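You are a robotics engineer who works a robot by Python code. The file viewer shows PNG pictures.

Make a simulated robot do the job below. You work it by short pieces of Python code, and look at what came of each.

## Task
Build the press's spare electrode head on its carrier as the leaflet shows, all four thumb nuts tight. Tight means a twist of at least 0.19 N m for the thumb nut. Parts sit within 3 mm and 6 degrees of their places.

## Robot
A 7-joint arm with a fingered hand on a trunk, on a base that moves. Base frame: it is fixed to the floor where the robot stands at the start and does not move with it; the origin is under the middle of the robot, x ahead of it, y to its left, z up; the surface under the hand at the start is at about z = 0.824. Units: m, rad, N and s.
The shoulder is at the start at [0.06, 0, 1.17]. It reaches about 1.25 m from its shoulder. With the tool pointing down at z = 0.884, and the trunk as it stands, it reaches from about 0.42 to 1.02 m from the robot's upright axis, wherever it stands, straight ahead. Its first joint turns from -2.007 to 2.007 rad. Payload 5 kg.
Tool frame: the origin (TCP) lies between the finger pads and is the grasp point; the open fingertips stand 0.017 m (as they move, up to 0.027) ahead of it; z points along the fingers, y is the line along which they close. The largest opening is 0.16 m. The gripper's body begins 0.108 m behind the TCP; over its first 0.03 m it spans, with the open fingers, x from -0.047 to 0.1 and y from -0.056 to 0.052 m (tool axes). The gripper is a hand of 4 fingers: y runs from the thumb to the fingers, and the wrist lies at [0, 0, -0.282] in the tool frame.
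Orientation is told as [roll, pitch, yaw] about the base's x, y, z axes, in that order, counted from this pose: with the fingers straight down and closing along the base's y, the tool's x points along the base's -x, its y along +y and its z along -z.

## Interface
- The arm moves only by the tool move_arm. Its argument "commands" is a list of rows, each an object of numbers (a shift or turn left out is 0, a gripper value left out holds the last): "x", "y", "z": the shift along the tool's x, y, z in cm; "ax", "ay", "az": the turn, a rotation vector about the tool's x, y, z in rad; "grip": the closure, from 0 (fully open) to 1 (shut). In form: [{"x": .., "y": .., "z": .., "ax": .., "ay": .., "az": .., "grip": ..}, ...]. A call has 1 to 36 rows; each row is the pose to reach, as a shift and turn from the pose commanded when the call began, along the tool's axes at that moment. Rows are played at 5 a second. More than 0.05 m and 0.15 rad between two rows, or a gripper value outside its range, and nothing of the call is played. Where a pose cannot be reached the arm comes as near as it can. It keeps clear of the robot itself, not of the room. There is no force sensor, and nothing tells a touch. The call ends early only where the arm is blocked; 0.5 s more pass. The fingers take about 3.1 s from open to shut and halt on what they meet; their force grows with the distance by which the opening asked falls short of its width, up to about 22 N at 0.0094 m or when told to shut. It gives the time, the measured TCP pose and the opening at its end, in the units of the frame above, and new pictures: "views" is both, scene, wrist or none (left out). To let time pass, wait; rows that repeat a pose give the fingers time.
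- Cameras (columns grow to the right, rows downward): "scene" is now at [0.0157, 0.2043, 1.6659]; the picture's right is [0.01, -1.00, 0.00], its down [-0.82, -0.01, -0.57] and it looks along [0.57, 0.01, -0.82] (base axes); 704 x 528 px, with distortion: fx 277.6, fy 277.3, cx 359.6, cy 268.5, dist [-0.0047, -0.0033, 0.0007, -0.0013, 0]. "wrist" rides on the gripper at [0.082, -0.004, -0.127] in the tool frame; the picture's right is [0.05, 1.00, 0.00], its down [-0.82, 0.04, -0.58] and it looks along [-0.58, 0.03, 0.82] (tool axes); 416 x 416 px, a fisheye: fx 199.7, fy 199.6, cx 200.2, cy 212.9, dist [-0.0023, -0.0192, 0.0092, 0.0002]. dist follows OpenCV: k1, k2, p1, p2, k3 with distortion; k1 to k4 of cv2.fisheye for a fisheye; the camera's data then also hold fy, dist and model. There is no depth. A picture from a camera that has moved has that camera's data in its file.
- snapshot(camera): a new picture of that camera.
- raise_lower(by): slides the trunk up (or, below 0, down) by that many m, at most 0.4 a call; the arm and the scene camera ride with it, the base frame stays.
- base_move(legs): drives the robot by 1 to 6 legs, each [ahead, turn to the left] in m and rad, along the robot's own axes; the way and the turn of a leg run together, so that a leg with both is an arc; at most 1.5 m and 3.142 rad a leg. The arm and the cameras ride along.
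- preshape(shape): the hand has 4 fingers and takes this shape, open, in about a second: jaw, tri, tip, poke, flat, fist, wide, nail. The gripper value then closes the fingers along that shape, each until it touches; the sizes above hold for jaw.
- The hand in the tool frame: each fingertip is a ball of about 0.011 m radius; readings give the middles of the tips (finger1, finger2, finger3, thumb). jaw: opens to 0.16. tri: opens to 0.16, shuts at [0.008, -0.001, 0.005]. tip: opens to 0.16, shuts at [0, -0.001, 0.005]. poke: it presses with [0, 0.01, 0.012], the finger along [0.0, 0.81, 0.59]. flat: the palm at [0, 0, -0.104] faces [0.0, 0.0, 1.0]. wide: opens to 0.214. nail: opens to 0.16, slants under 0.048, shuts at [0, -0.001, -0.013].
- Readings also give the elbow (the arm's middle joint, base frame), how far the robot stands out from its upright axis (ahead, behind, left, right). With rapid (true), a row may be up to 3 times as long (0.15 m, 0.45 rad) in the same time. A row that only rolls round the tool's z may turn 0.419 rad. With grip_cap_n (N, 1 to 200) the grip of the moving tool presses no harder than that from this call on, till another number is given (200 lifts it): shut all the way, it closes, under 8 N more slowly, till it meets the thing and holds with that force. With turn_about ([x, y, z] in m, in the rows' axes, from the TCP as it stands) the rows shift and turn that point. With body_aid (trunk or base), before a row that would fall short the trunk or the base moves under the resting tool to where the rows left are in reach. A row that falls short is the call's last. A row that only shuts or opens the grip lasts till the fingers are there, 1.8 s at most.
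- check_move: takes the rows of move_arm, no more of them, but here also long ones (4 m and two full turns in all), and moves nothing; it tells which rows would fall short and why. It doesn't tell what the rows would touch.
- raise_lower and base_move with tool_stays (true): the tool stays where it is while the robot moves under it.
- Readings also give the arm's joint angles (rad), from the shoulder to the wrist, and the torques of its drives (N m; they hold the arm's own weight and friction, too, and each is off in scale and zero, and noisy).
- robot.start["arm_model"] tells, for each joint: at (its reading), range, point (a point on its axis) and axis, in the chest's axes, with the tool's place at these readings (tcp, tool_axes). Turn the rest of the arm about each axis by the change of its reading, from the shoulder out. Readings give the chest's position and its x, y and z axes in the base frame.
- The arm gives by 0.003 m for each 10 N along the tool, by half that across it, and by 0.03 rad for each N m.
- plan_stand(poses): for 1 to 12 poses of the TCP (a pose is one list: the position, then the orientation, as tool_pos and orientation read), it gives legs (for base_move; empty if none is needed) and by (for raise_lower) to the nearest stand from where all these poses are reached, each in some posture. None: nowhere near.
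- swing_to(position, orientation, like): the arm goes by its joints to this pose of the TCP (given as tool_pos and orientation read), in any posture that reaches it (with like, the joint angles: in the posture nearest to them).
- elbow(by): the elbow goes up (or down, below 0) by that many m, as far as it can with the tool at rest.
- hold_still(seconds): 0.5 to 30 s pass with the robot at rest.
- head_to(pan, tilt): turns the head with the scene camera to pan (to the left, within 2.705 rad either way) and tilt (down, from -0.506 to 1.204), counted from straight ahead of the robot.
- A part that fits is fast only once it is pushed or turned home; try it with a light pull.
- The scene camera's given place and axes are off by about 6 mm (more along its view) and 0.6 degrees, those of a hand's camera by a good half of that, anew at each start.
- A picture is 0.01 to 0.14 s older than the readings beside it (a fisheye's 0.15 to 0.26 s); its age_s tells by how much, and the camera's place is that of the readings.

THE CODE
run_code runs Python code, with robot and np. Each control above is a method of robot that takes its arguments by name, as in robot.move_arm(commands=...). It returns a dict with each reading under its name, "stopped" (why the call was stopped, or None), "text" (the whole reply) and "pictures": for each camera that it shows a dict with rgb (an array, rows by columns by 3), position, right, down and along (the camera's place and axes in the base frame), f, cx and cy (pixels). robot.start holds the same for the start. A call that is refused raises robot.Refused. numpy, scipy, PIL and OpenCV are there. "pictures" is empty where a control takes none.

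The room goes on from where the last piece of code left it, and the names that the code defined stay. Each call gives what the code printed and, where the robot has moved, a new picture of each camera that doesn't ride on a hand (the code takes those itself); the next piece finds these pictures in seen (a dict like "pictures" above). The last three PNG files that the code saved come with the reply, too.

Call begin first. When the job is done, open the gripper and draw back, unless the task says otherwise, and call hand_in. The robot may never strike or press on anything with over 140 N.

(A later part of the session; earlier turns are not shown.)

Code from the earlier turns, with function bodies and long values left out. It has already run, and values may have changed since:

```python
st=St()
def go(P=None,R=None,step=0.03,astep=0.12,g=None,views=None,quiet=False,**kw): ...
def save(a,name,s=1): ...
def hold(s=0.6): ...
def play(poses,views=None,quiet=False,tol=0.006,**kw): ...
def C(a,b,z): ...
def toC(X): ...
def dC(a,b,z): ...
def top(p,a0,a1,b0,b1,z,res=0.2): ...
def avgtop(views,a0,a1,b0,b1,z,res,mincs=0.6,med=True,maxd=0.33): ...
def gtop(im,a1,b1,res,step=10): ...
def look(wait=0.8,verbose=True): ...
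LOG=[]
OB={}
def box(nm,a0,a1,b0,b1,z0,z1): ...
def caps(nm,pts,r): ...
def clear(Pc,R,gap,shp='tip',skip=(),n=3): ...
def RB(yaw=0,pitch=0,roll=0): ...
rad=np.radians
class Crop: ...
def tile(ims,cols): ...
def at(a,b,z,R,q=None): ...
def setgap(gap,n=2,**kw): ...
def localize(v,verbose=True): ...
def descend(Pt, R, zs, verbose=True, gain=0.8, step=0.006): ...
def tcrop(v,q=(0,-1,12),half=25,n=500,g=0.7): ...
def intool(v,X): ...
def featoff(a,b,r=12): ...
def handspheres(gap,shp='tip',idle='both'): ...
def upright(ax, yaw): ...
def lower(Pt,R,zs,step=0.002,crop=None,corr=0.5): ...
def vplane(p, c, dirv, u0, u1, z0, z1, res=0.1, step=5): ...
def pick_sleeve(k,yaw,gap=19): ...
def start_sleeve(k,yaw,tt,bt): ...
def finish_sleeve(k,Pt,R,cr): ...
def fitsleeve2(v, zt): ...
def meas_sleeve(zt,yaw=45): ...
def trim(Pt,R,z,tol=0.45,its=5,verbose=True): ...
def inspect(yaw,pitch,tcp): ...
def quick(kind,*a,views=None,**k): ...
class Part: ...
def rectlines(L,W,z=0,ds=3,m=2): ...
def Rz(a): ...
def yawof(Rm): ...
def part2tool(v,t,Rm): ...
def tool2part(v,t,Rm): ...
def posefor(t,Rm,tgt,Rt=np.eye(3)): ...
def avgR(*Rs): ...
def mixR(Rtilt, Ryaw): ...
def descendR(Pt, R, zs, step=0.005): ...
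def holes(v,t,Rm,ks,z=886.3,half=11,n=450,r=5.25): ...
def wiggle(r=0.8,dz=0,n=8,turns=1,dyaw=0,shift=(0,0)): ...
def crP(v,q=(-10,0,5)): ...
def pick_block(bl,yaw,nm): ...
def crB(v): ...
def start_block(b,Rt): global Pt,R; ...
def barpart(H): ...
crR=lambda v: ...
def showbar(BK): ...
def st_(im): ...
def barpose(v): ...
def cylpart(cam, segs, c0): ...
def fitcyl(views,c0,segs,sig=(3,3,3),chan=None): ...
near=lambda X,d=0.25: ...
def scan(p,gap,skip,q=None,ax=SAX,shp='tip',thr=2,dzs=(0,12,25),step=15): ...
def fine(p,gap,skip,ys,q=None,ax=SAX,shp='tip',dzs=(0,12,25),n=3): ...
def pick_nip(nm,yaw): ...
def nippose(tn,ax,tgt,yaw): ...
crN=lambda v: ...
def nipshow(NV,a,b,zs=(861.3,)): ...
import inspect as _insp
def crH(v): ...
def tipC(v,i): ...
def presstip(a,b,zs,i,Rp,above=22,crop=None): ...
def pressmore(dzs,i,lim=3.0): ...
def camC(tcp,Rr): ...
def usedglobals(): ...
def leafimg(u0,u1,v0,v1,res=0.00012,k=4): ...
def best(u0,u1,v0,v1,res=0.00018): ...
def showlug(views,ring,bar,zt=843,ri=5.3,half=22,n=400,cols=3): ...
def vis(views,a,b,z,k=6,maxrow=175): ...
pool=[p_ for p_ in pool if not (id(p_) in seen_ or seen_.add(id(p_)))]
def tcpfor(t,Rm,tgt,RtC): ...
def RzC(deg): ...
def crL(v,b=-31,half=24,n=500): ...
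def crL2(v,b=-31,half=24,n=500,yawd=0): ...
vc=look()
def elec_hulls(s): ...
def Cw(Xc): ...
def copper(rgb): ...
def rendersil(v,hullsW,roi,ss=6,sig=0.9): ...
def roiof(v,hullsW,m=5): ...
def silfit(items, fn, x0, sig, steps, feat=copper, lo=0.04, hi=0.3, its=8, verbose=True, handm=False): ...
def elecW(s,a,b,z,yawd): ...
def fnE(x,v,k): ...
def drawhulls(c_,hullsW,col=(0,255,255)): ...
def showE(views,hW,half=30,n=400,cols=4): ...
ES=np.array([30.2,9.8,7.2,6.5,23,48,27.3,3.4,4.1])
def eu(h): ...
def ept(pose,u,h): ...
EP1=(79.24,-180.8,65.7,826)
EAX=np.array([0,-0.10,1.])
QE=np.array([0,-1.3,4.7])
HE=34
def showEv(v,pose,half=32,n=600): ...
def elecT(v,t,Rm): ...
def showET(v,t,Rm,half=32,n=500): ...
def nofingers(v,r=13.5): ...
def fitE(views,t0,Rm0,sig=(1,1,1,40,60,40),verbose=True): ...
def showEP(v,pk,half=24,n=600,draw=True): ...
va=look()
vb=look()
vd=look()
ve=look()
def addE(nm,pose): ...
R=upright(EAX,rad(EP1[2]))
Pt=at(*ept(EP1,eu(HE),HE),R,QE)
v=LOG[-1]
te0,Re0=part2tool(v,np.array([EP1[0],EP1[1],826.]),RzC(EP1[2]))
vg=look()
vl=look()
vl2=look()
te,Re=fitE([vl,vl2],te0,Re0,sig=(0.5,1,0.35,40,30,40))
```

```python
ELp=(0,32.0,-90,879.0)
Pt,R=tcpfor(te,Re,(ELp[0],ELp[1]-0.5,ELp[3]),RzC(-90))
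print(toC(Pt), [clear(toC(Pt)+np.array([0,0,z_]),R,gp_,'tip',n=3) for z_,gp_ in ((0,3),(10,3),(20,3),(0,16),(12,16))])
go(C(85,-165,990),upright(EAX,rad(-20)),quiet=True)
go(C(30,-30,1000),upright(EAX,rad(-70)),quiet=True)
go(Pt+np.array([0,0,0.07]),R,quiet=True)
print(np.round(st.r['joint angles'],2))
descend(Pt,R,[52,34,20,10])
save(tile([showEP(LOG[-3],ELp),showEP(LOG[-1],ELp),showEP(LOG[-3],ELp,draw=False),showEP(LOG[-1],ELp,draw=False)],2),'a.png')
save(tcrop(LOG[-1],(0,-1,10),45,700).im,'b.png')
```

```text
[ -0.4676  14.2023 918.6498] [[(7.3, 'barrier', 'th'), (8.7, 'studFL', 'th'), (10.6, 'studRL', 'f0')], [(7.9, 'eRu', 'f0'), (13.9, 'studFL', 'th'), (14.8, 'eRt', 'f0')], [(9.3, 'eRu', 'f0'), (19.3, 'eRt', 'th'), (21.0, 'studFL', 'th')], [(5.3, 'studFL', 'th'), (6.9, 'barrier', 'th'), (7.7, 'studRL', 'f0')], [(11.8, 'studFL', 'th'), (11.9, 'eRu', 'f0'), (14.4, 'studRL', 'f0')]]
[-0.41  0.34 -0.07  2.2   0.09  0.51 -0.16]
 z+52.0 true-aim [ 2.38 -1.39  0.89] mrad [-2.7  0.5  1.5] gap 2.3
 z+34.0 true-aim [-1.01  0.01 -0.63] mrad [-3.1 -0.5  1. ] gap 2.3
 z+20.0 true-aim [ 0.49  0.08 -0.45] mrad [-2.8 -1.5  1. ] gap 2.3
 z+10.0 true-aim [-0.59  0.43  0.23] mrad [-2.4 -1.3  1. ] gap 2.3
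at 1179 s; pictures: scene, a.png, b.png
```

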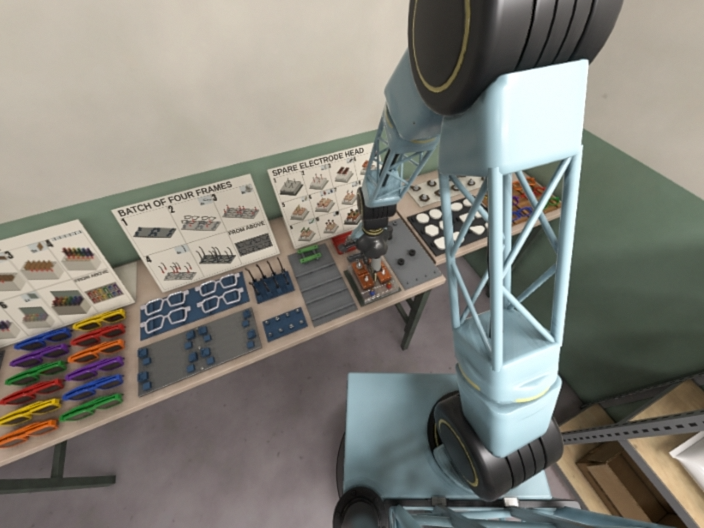

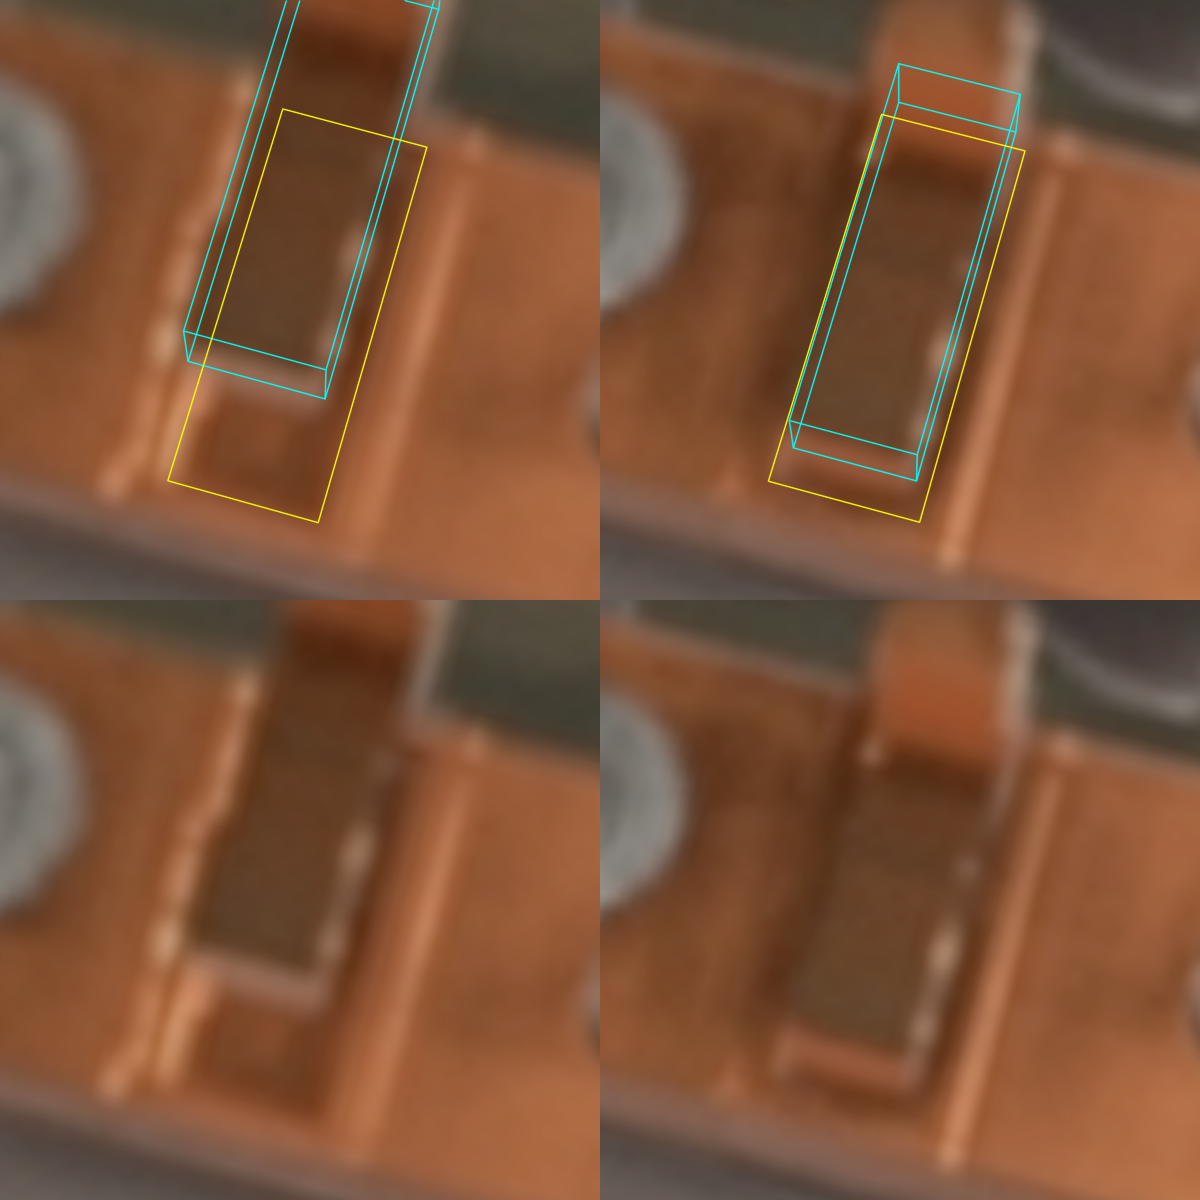

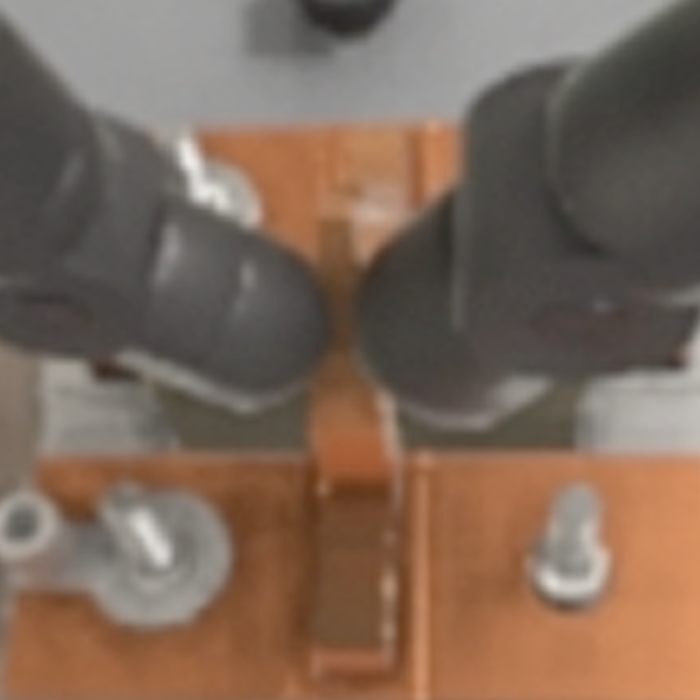

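```python
Pt=Pt+dC(0,-0.2,0)
descend(Pt,R,[6.5])
lower(Pt,R,[5,3.5,2,0.8,-0.4,-1.5],corr=0.3)
vb=LOG[-1]
save(tile([showEP(vb,ELp),showEP(vb,ELp,draw=False)],2),'a.png')
```

```text
z+6.5 true-aim [ 0.56  0.35 -0.21] mrad [-2.4 -0.4  1. ] gap 2.3
 cmd z+5.0 true [ 0.38 -0.41  5.08] dz 0.08 mrad [-3.1  0.1  1. ] gap 2.3 tq [-28.96, -9.9, -0.63]
 cmd z+3.5 true [ 0.44 -0.41  3.8 ] dz 0.30 mrad [-2.4 -0.2  1.2] gap 2.3 tq [-29.28, -9.5, -0.56]
 cmd z+2.0 true [-0.37  0.16  1.54] dz -0.46 mrad [-3.2  0.1  1. ] gap 2.3 tq [-29.44, -9.81, -0.61]
 cmd z+0.8 true [-0.13  0.28  0.3 ] dz -0.50 mrad [-3.1  0.4  1. ] gap 2.3 tq [-29.26, -9.51, -0.62]
 cmd z-0.4 true [-0.14  0.33 -0.52] dz -0.12 mrad [-3.1 -0.1  1.2] gap 2.3 tq [-28.66, -9.82, -0.6]
 cmd z-1.5 true [-0.09  0.35 -0.73] dz 0.77 mrad [-3.3 -0.3  1.1] gap 2.3 tq [-27.71, -8.76, -0.62]
at 1187 s; pictures: scene, a.png
```

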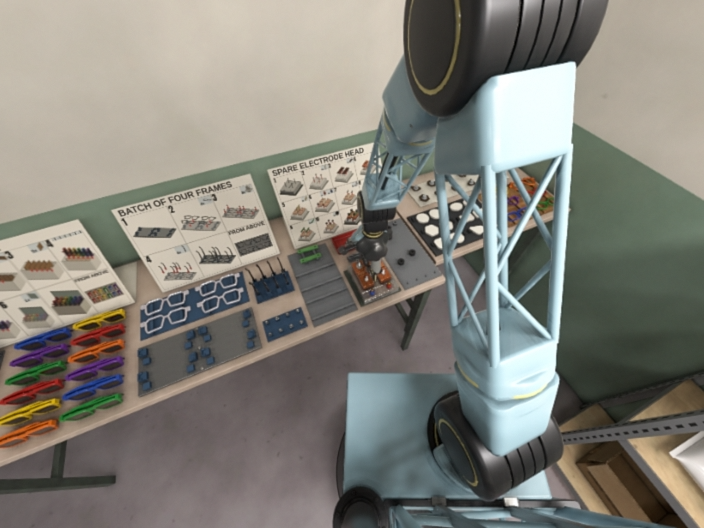

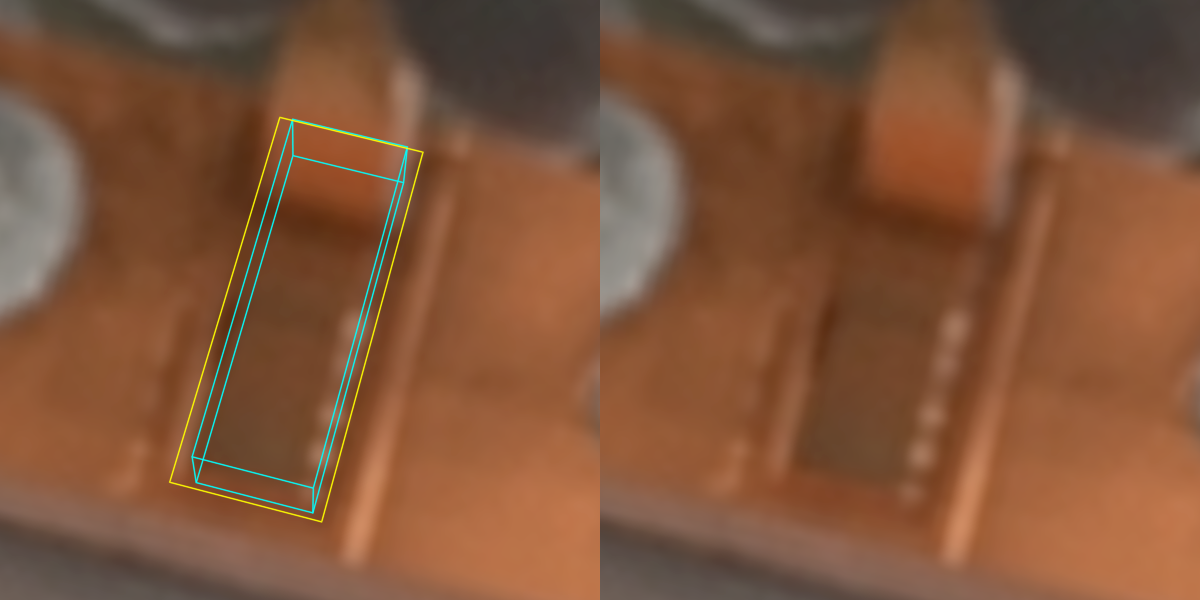

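```python
go(st.P+np.array([0,0,0.0005]),st.R,quiet=True)
setgap(15,3)
va=look()
go(st.P+np.array([0,0,0.015]),st.R,step=0.005,quiet=True)
go(st.P+np.array([0,0,0.04]),st.R,step=0.012,quiet=True)
vb=look()
ELp=(0,31.7,-90,878.5); ERp=(-0.4,-31.2,90,878.5)
addE('eL',ELp); box('eLf',-5,5,16,47,879,886.3); featoff(0,31,20)
go(C(20,0,985),RB(rad(-45)),quiet=True)
go(C(25,0,975),RB(rad(0),rad(-20)),quiet=True); ve=look()
def showE2(v,half=50,n=700):
    c_=Crop(v,C(0,0,900),half,n,up=(0,0,1))
    for p_ in (ELp,ERp): drawhulls(c_,elecW(ES,p_[0],p_[1],p_[3],p_[2]))
    return c_.im
save(tile([showE2(ve),Crop(ve,C(0,0,900),50,700,up=(0,0,1)).im],2),'a.png')
TV=[]
for (aa,bb,zz,yw_) in [(190,150,930,0),(215,165,905,0),(180,130,915,-40)]:
    Rr=RB(rad(yw_)); cl=clear(np.array([aa,bb,zz]),Rr,15,'tip',n=3); print(cl)
```

```text
gap 0.0147 [[0.0296, 0.1232, -0.0137], [0.0001, 0.0181, 0.0056], [-0.0298, 0.1238, -0.0136], [-0.0004, -0.0204, 0.004]]
loc n=10/171 TCP [ -0.45  14.33 917.63] sd [0.11 0.08 0.14] -cmd [ 0.98 -1.06 -0.02] rot-cmd [-2.5 -0.5  1.7]
loc n=12/200 TCP [  0.56  13.72 973.19] sd [0.14 0.12 0.16] -cmd [ 1.99 -1.67  0.54] rot-cmd [-3.1  0.3  1.8]
loc n=23/290 TCP [ 26.34  -1.33 974.46] sd [0.1  0.09 0.11] -cmd [ 1.34 -1.33 -0.54] rot-cmd [ 2.6  1.4 -1.3]
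[(15.9, 'temple141', 'i30'), (60.0, 'leaflet', 'j-30'), (63.6, 'thold141', 'j30')]
[(25.9, 'leaflet', 'j-30'), (29.2, 'temple141', 'j30'), (46.2, 'thold141', 'j30')]
[(8.2, 'leaflet', 'i-30'), (59.3, 'stF', 'f0'), (59.3, 'stN', 'f0')]
at 1197 s; pictures: scene, a.png
```

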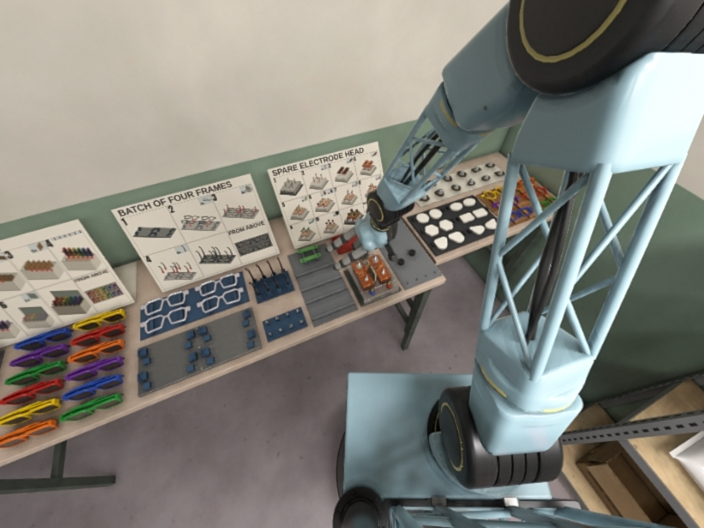

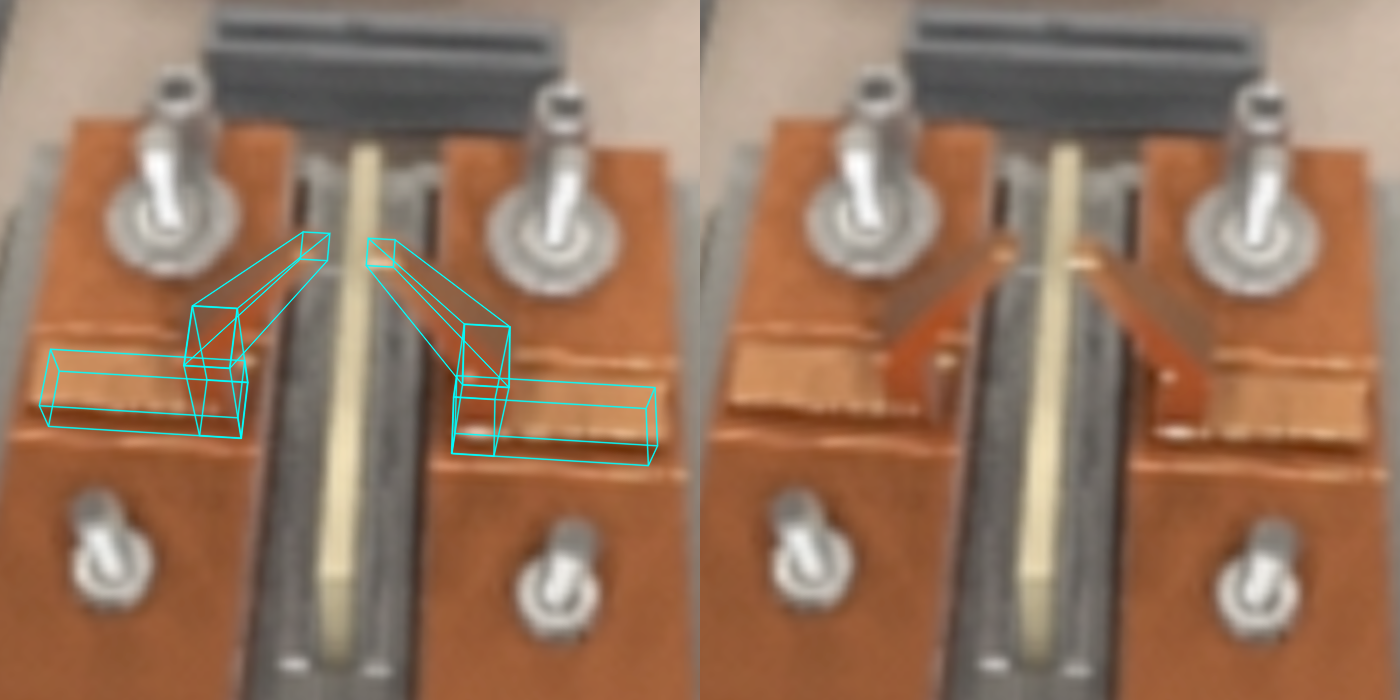

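```python
print(OB['stN'],OB['stF'],OB['tray'],OB['temple141'],OB['thold141'],[OB['rail%d'%i_] for i_ in range(4)])
go(C(60,60,1000),RB(0),quiet=True)
TV=[]
for (aa,bb,zz,yw_,pp) in [(205,130,975,0,0),(215,150,915,0,0),(222,165,900,0,12),(195,135,905,0,-25)]:
    Rr=RB(rad(yw_),rad(pp)); cl=clear(np.array([aa,bb,zz]),Rr,15,'tip',n=2); print(cl)
    if cl[0][0]>14: go(C(aa,bb,zz),Rr,quiet=True); TV.append(look())
save(tile([v_['rgb'] for v_ in TV],2),'b.png',1.5)
pool2=TV+vis(pool,190,168,840,8)
save(gtop(avgtop(pool2,150,245,115,220,840,0.12),245,220,0.12,10),'a.png')
```

```text
('box', array([161, 128, 834]), array([178, 208, 840])) ('box', array([205, 126, 834]), array([224, 206, 840])) ('box', array([148, -66, 826]), array([232,  66, 846])) ('cap', array([[141. , 276. , 850. ],
       [141. , 279.4, 918. ],
       [116.5, 282. , 958. ]]), 3.5) ('box', array([132, 270, 826]), array([150, 285, 856])) [('box', array([111.7,  92. , 826. ]), array([120. , 243. , 833.6])), ('box', array([ 45.6,  92. , 826. ]), array([ 53.7, 243. , 833.6])), ('box', array([ -6.4,  92. , 826. ]), array([  1.5, 243. , 833.6])), ('box', array([-71.5,  92. , 826. ]), array([-63.5, 243. , 833.6]))]
[(57.2, 'temple141', 'i30'), (69.5, 'leaflet', 'j-30')]
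loc n=33/188 TCP [204.47 128.66 974.1 ] sd [0.12 0.07 0.1 ] -cmd [-0.53 -1.34 -0.9 ] rot-cmd [-1.8  2.6 -1.6]
[(30.9, 'leaflet', 'j-30'), (31.2, 'temple141', 'i30')]
loc n=23/108 TCP [215.56 149.16 915.05] sd [0.09 0.06 0.1 ] -cmd [ 0.56 -0.84  0.05] rot-cmd [-1.5 -0.2 -1.5]
[(15.8, 'leaflet', 'j-30'), (37.4, 'temple141', 'j30')]
loc n=16/119 TCP [221.66 164.19 898.63] sd [0.09 0.06 0.11] -cmd [-0.34 -0.81 -1.37] rot-cmd [-4.4 -1.9 -1. ]
[(14.2, 'temple141', 'i30'), (37.7, 'thold141', 'j30')]
loc n=30/87 TCP [195.83 132.85 904.24] sd [0.09 0.05 0.08] -cmd [ 0.83 -2.15 -0.76] rot-cmd [-1.9  1.2 -2.3]
at 1207 s; pictures: scene, b.png, a.png
```

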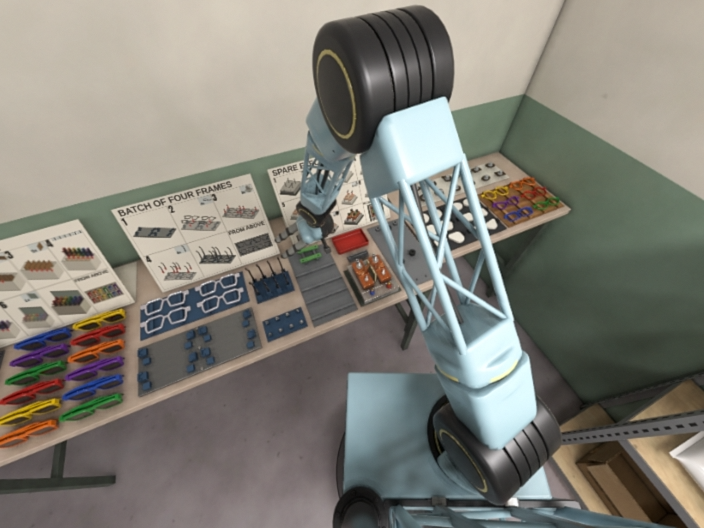

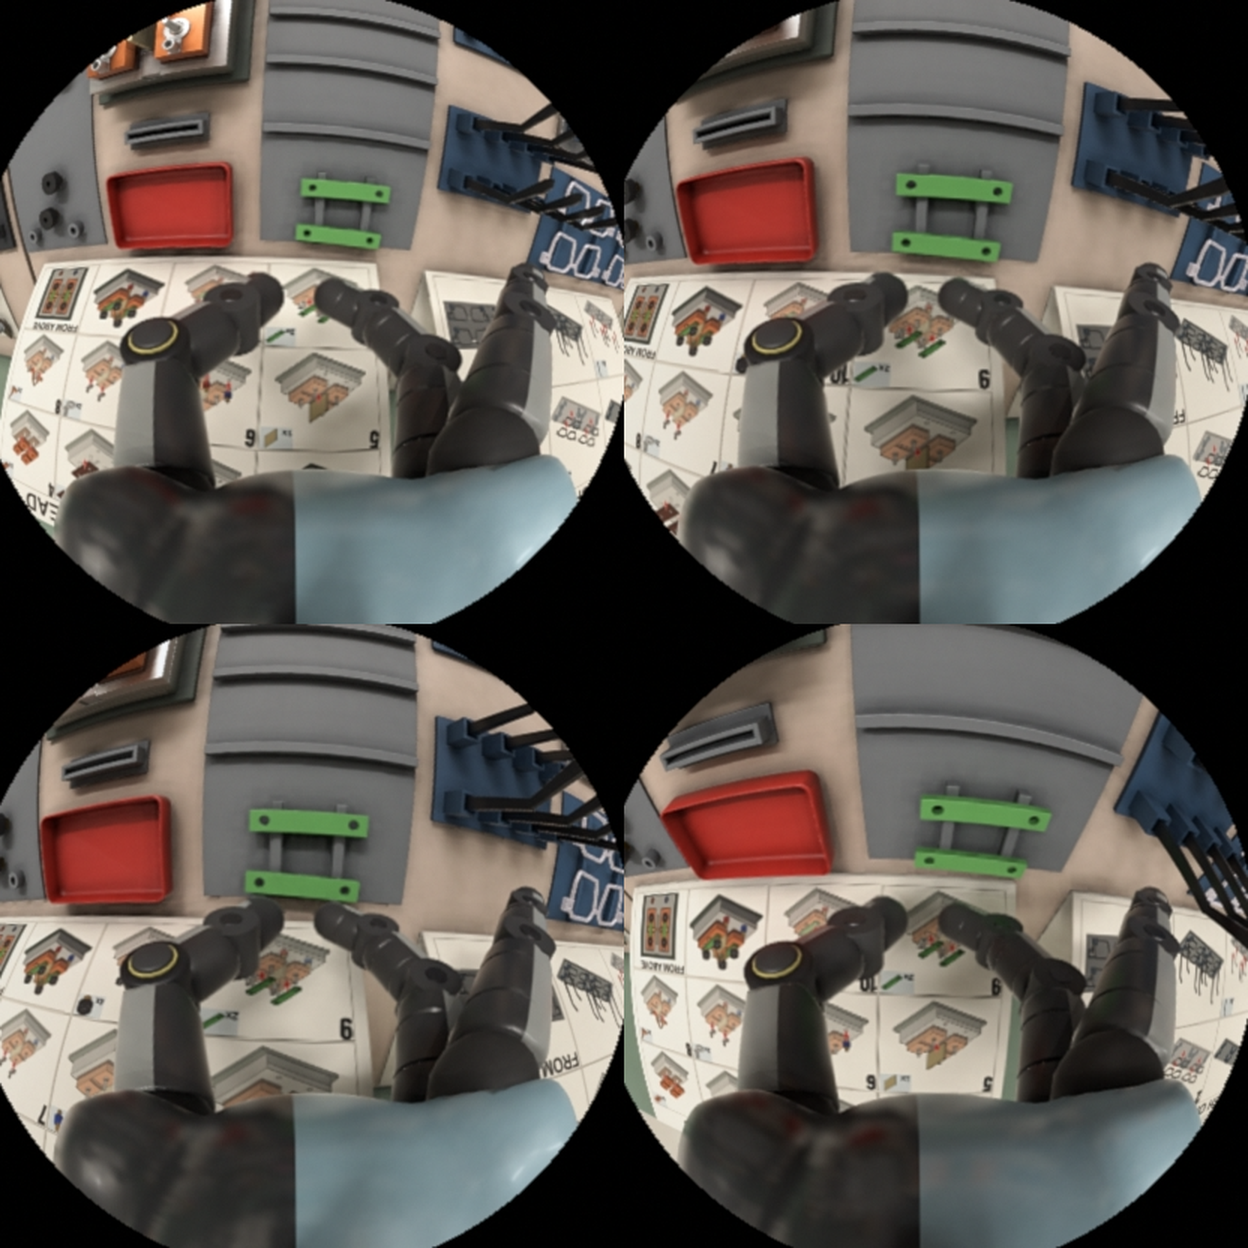

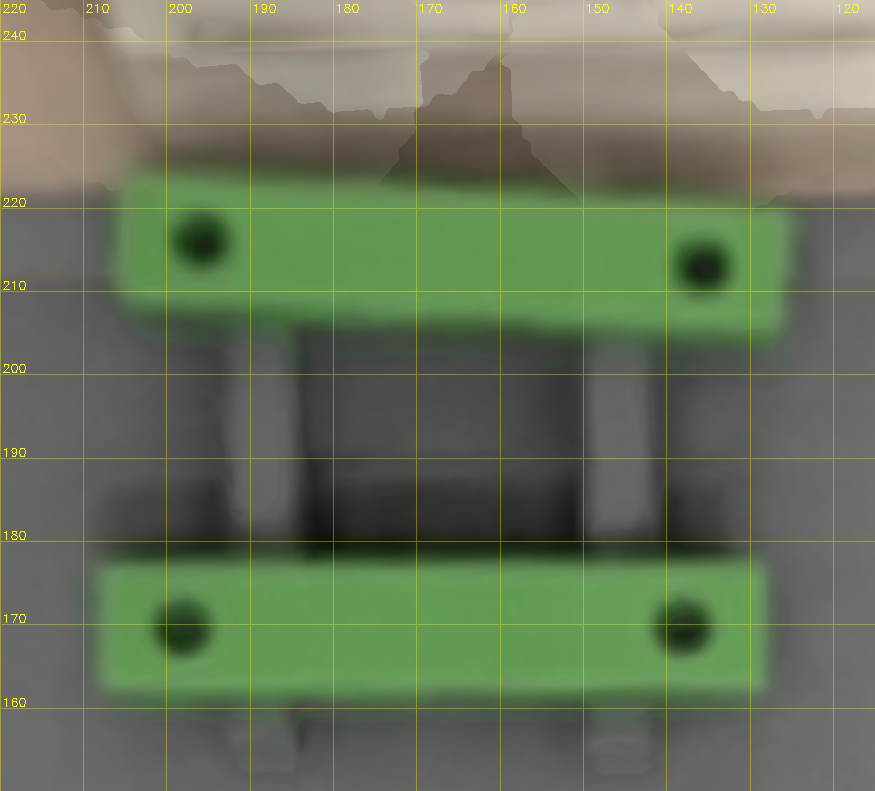

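```python
def green(rgb):
    f_=rgb.astype(np.float32); return (f_[...,1]-0.5*(f_[...,0]+f_[...,2]))/(f_[...,1]+10)
def boxh(L_,W_,z0,z1): return np.array([[u,y_,z_] for u in (-L_/2,L_/2) for y_ in (-W_/2,W_/2) for z_ in (z0,z1)])
def fnS(x,v,k): return [Cw(boxh(x[0],x[1],x[2],x[3])@RzC(x[6+3*k]).T+np.array([x[4+3*k],x[5+3*k],0]))]
print(green(TV[2]['rgb'])[133,200], green(TV[2]['rgb'])[100,200])
xS=silfit([(v_,k_) for v_ in pool2 for k_ in (0,1)],fnS,[80,16,834,840,169.6,168.1,90,214.5,166,87],[2,2,2,2,2,2,3,2,2,3],[0.3]*4+[0.3,0.3,0.5]*2,feat=green,lo=0.03,hi=0.36)
for cc in [(169.5,198.2,840),(169.7,138.1,840),(216,195.8,840),(213,135.8,840)]: print(quick('c',cc,3.5,views=TV))
go(C(150,100,1000),RB(0),quiet=True)
PVW=[]
for bb in (28,-20):
    go(C(45,bb,965),RB(0,rad(-5)),quiet=True); PVW.append(look())
ims_=[]
for v_,sg in zip(PVW,(1,-1)):
    print(toC(v_['position']))
    ims_.append(gtop(top(v_,-40,40,sg*31-22,sg*31+22,886,0.08),40,sg*31+22,0.08,2))
save(tile(ims_,2),'a.png')
```

```text
0.37974682 0.0
x [ 80.35  17.29 833.97 838.49 170.09 168.41  90.03 215.07 166.08  87.13] 
sd [0.08 0.06 0.07 0.07 0.03 0.06 0.06 0.04 0.06 0.08] rms 0.105 its 7
(array([169.51, 197.92, 840.43,   3.2 ]), np.float64(0.21))
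(array([169.59, 138.06, 840.52,   3.21]), np.float64(0.23))
(array([215.92, 195.61, 840.4 ,   2.98]), np.float64(0.16))
(array([212.9 , 135.73, 840.17,   3.04]), np.float64(0.17))
loc n=15/289 TCP [ 45.09  28.23 963.42] sd [0.12 0.1  0.1 ] -cmd [ 0.09  0.23 -1.58] rot-cmd [3.  4.8 1.4]
loc n=12/280 TCP [ 44.29 -19.81 964.31] sd [0.12 0.1  0.1 ] -cmd [-0.71  0.19 -0.69] rot-cmd [3.4 4.8 1.2]
[ -46.0785   22.7765 1088.4002]
[ -46.8777  -25.299  1089.2808]
at 1212 s; pictures: scene, a.png
```

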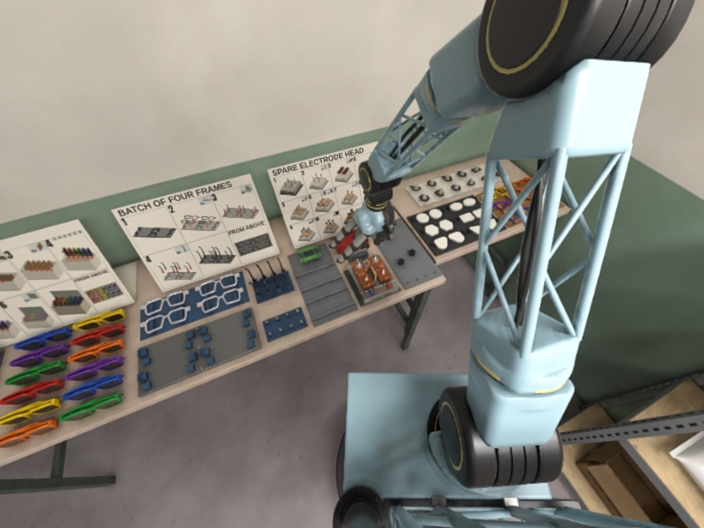

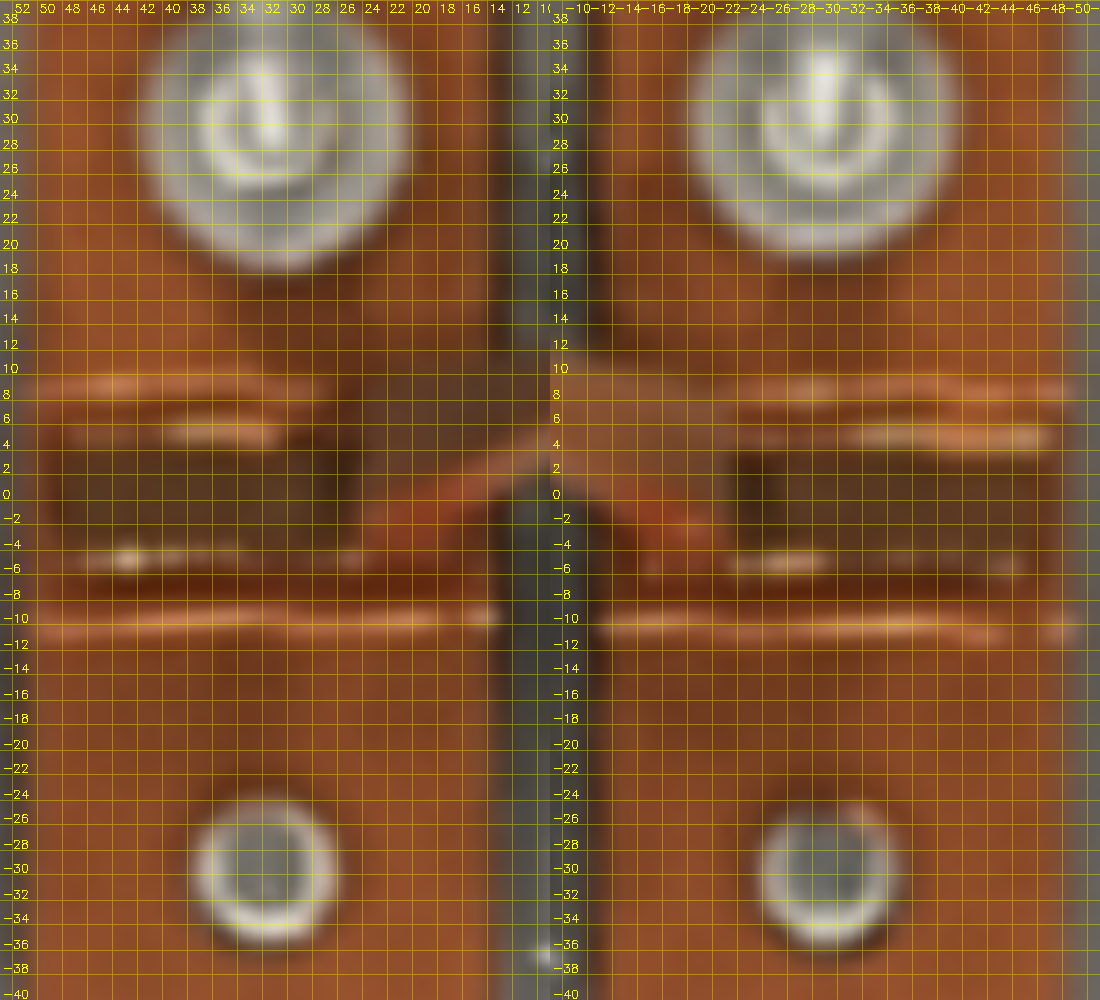

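```python
go(C(90,40,1000),RB(0),quiet=True)
setgap(92,8); hold(0.8)
vh=look(); print(np.round(np.array(vh['tips'])*1000,1))
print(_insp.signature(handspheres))
hs=handspheres(92,'tip'); print(type(hs),len(hs)); 
try:
    for e_ in hs: print(np.round(e_,1) if isinstance(e_,np.ndarray) else e_)
except Exception as ex_: print(ex_)
save(vh['rgb'],'b.png',2)
```

```text
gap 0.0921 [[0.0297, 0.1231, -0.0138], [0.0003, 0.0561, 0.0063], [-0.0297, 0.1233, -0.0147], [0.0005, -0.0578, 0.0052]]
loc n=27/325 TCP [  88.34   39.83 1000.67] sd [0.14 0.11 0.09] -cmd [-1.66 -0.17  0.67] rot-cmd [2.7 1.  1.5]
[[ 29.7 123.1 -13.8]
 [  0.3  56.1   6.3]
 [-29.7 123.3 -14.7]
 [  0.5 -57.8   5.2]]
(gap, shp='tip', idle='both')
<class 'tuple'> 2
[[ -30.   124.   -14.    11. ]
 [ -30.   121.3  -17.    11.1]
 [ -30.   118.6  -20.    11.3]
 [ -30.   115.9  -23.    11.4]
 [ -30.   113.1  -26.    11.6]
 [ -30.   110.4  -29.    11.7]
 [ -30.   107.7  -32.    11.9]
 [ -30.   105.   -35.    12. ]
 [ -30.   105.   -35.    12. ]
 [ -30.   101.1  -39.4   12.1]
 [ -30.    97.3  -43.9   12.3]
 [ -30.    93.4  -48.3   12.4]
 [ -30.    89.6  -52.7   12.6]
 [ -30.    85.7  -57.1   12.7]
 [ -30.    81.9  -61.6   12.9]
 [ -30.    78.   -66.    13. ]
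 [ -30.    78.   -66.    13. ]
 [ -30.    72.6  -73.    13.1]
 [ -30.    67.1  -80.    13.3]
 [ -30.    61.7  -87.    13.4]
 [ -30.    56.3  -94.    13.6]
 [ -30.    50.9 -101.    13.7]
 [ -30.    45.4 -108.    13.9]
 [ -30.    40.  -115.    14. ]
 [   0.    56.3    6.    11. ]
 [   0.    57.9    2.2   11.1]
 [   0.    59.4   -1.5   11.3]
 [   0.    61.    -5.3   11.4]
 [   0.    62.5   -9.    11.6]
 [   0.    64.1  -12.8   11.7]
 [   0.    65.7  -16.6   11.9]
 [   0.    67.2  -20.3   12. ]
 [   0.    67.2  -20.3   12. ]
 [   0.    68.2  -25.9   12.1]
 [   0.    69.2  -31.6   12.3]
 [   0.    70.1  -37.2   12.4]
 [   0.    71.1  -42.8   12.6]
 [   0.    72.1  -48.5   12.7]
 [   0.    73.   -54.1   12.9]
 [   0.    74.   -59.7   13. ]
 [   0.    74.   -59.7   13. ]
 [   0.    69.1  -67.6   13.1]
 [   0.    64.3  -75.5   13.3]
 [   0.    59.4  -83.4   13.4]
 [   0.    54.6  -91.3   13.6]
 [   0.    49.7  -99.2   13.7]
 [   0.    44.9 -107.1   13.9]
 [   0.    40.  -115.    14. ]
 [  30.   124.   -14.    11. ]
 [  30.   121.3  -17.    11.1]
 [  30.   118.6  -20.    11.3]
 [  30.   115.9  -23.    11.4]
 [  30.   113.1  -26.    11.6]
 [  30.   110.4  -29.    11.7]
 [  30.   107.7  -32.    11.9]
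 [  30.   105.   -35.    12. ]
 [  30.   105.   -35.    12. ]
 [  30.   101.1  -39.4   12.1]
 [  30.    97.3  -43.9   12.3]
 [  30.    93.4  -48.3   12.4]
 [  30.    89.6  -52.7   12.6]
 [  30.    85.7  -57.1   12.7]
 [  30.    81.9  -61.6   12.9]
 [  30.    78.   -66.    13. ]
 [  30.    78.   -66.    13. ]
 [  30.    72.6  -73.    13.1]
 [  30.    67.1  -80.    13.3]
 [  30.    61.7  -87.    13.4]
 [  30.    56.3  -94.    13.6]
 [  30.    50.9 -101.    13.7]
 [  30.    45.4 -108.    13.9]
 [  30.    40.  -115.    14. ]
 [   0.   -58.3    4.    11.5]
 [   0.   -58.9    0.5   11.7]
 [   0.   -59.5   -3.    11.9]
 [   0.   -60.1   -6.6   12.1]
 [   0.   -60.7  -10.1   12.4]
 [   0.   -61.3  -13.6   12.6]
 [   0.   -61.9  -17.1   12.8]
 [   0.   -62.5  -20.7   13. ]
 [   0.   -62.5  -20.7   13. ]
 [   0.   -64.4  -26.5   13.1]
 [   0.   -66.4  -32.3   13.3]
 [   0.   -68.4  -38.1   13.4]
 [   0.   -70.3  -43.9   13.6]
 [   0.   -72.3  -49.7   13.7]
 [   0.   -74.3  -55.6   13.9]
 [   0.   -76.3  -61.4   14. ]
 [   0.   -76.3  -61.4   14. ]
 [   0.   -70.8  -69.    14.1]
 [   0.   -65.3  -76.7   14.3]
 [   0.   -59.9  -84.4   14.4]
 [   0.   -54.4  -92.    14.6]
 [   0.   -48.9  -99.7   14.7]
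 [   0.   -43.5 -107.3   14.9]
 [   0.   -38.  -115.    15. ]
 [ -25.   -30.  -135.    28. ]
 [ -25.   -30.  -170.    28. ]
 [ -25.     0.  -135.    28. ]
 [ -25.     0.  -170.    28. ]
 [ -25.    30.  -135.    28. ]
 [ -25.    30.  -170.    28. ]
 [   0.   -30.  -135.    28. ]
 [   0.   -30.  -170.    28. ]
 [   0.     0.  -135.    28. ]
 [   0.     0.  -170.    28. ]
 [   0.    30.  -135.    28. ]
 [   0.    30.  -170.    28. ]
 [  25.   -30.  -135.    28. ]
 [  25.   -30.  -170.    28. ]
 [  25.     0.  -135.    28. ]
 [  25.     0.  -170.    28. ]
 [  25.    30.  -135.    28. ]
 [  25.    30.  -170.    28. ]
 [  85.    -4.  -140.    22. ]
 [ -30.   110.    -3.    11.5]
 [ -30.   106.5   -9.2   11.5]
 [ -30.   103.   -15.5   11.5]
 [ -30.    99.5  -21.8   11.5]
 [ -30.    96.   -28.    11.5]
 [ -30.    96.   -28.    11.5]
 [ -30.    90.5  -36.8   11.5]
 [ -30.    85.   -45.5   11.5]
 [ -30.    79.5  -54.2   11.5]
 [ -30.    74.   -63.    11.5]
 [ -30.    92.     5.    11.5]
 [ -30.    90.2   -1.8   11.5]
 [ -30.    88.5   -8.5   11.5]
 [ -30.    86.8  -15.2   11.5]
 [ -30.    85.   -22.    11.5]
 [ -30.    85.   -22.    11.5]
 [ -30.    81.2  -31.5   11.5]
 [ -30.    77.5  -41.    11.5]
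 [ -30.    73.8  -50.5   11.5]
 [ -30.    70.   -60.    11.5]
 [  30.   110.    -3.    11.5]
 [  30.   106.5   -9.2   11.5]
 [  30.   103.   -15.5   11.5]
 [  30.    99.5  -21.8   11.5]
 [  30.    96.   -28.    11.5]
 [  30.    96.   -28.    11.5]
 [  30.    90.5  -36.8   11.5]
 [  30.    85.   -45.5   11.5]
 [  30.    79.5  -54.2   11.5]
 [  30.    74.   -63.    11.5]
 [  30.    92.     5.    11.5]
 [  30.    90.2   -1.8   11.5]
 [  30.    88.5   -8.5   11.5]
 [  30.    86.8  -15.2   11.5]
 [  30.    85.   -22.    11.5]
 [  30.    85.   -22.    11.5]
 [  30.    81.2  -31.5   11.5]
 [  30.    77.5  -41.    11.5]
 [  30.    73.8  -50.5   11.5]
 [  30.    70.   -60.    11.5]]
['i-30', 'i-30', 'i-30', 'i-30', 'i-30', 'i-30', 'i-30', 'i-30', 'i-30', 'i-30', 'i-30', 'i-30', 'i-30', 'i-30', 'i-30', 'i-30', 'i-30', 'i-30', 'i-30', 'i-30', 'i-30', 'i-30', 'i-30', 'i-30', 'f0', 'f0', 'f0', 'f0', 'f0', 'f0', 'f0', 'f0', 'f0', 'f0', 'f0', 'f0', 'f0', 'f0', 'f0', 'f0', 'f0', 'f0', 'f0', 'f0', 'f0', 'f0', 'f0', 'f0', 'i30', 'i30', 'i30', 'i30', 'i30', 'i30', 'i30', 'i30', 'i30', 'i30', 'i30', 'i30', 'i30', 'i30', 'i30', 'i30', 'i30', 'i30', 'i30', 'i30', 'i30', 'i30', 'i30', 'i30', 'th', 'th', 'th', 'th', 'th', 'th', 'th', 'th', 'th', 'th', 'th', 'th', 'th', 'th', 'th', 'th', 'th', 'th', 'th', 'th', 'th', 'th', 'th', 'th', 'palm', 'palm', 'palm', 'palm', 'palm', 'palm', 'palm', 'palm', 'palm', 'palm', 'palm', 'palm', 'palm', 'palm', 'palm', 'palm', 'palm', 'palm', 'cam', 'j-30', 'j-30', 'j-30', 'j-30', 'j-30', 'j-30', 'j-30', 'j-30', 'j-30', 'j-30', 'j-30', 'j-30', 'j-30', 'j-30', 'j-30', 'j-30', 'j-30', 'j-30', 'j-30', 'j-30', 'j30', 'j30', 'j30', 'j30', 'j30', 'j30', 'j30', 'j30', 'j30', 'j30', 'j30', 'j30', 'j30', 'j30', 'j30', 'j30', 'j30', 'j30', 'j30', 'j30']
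at 1217 s; pictures: scene, b.png
```

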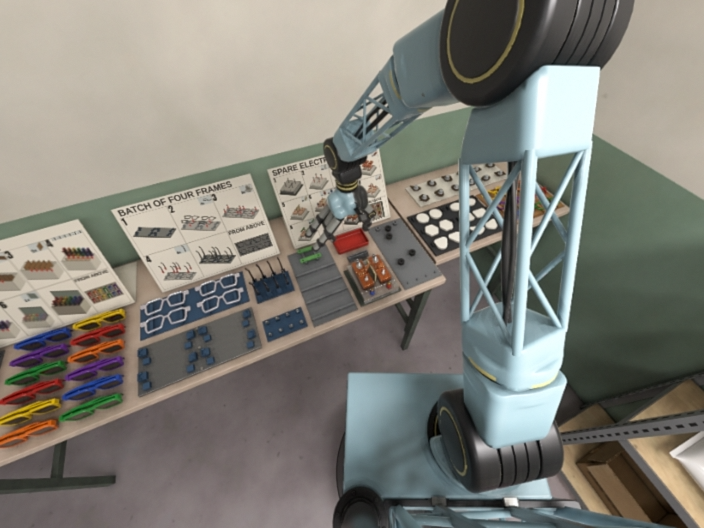

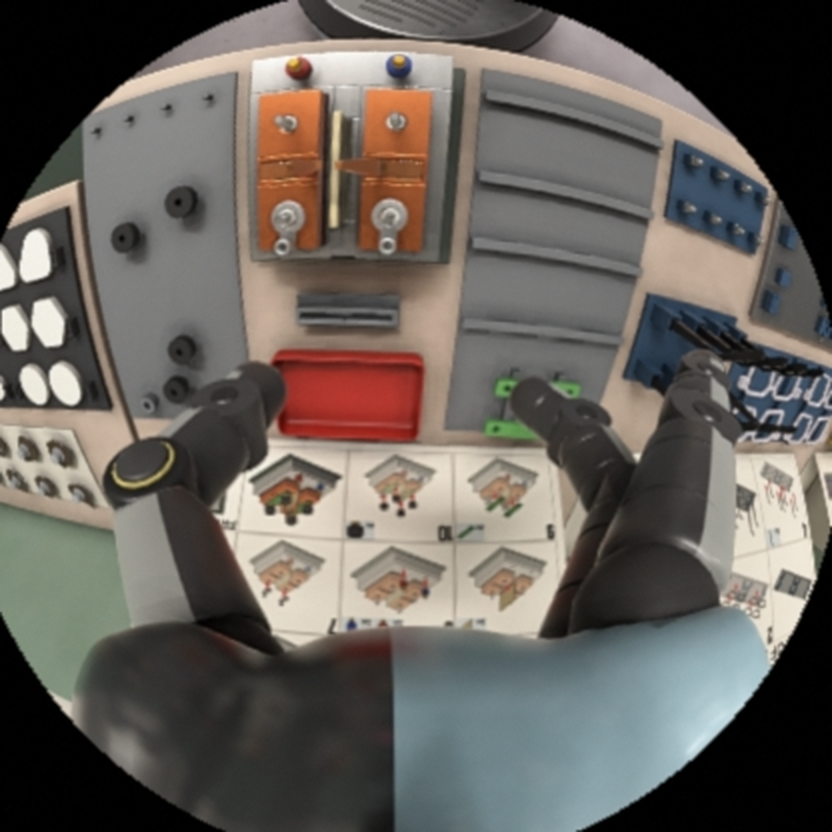

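```python
def tipsnow():
    r_=st.r; return np.round(np.array([r_[k_] for k_ in r_ if 'tip' in k_.lower()][0] if False else LOG[-1]['tips'])*1000,1)
print([k_ for k_ in st.r.keys()])
setgap(6,8)
for cap_ in (2,4,6,9,14):
    play([(st.P,st.R,1.0)]*2,grip_cap_n=cap_,quiet=True); hold(2.0)
    v=look(verbose=False); print(cap_,np.round(np.array(v['tips'])*1000,1).tolist(),v['gap'])
setgap(92,8); hold(1.5)
print(quick('l',(150,66,846),(225,66,846),views=TV) if False else '')
ims_=[gtop(avgtop(TV+[vh,vc],135,240,30,90,zz,0.2,mincs=0.3,med=False),240,90,0.2,10) for zz in (836,841,846,851)]
save(tile(ims_,4),'a.png')
```

```text
['stopped', 'text', 't', 'tool_pos', 'orientation', 'finger_gap', 'shape', 'fingertips', 'joint angles', 'joint torques', 'elbow', 'trunk travel left (down, up)', 'robot x, y, heading', 'stands out', 'chest position', 'chest axes', 'head pan, tilt', 'pictures']
gap 0.0071 [[0.0295, 0.1248, -0.015], [0.0002, 0.013, 0.0057], [-0.0297, 0.1249, -0.0147], [-0.0001, -0.0161, 0.0036]]
2 [[30.3, 115.0, -8.1], [0.4, 9.1, 5.3], [-29.3, 116.5, -7.0], [-0.1, -11.5, 3.2]] 0.0
4 [[30.2, 104.9, -0.3], [-0.5, 8.5, 5.9], [-30.8, 105.0, -1.4], [0.2, -11.4, 3.7]] 0.0
6 [[30.5, 95.6, 3.4], [-0.5, 8.5, 5.9], [-31.1, 95.7, 4.4], [0.2, -11.4, 3.7]] 0.0
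9 [[30.5, 95.6, 3.4], [-0.5, 8.5, 5.9], [-31.1, 95.7, 4.4], [-0.1, -10.1, 4.2]] 0.0
14 [[30.5, 95.6, 3.4], [-0.2, 6.4, 6.3], [-31.1, 95.7, 4.4], [-0.3, -9.6, 2.4]] 0.0
gap 0.0912 [[0.0301, 0.1248, -0.0152], [-0.0006, 0.0563, 0.0066], [-0.0296, 0.1254, -0.015], [-0.0001, -0.0585, 0.0043]]
at 1243 s; pictures: scene, a.png
```

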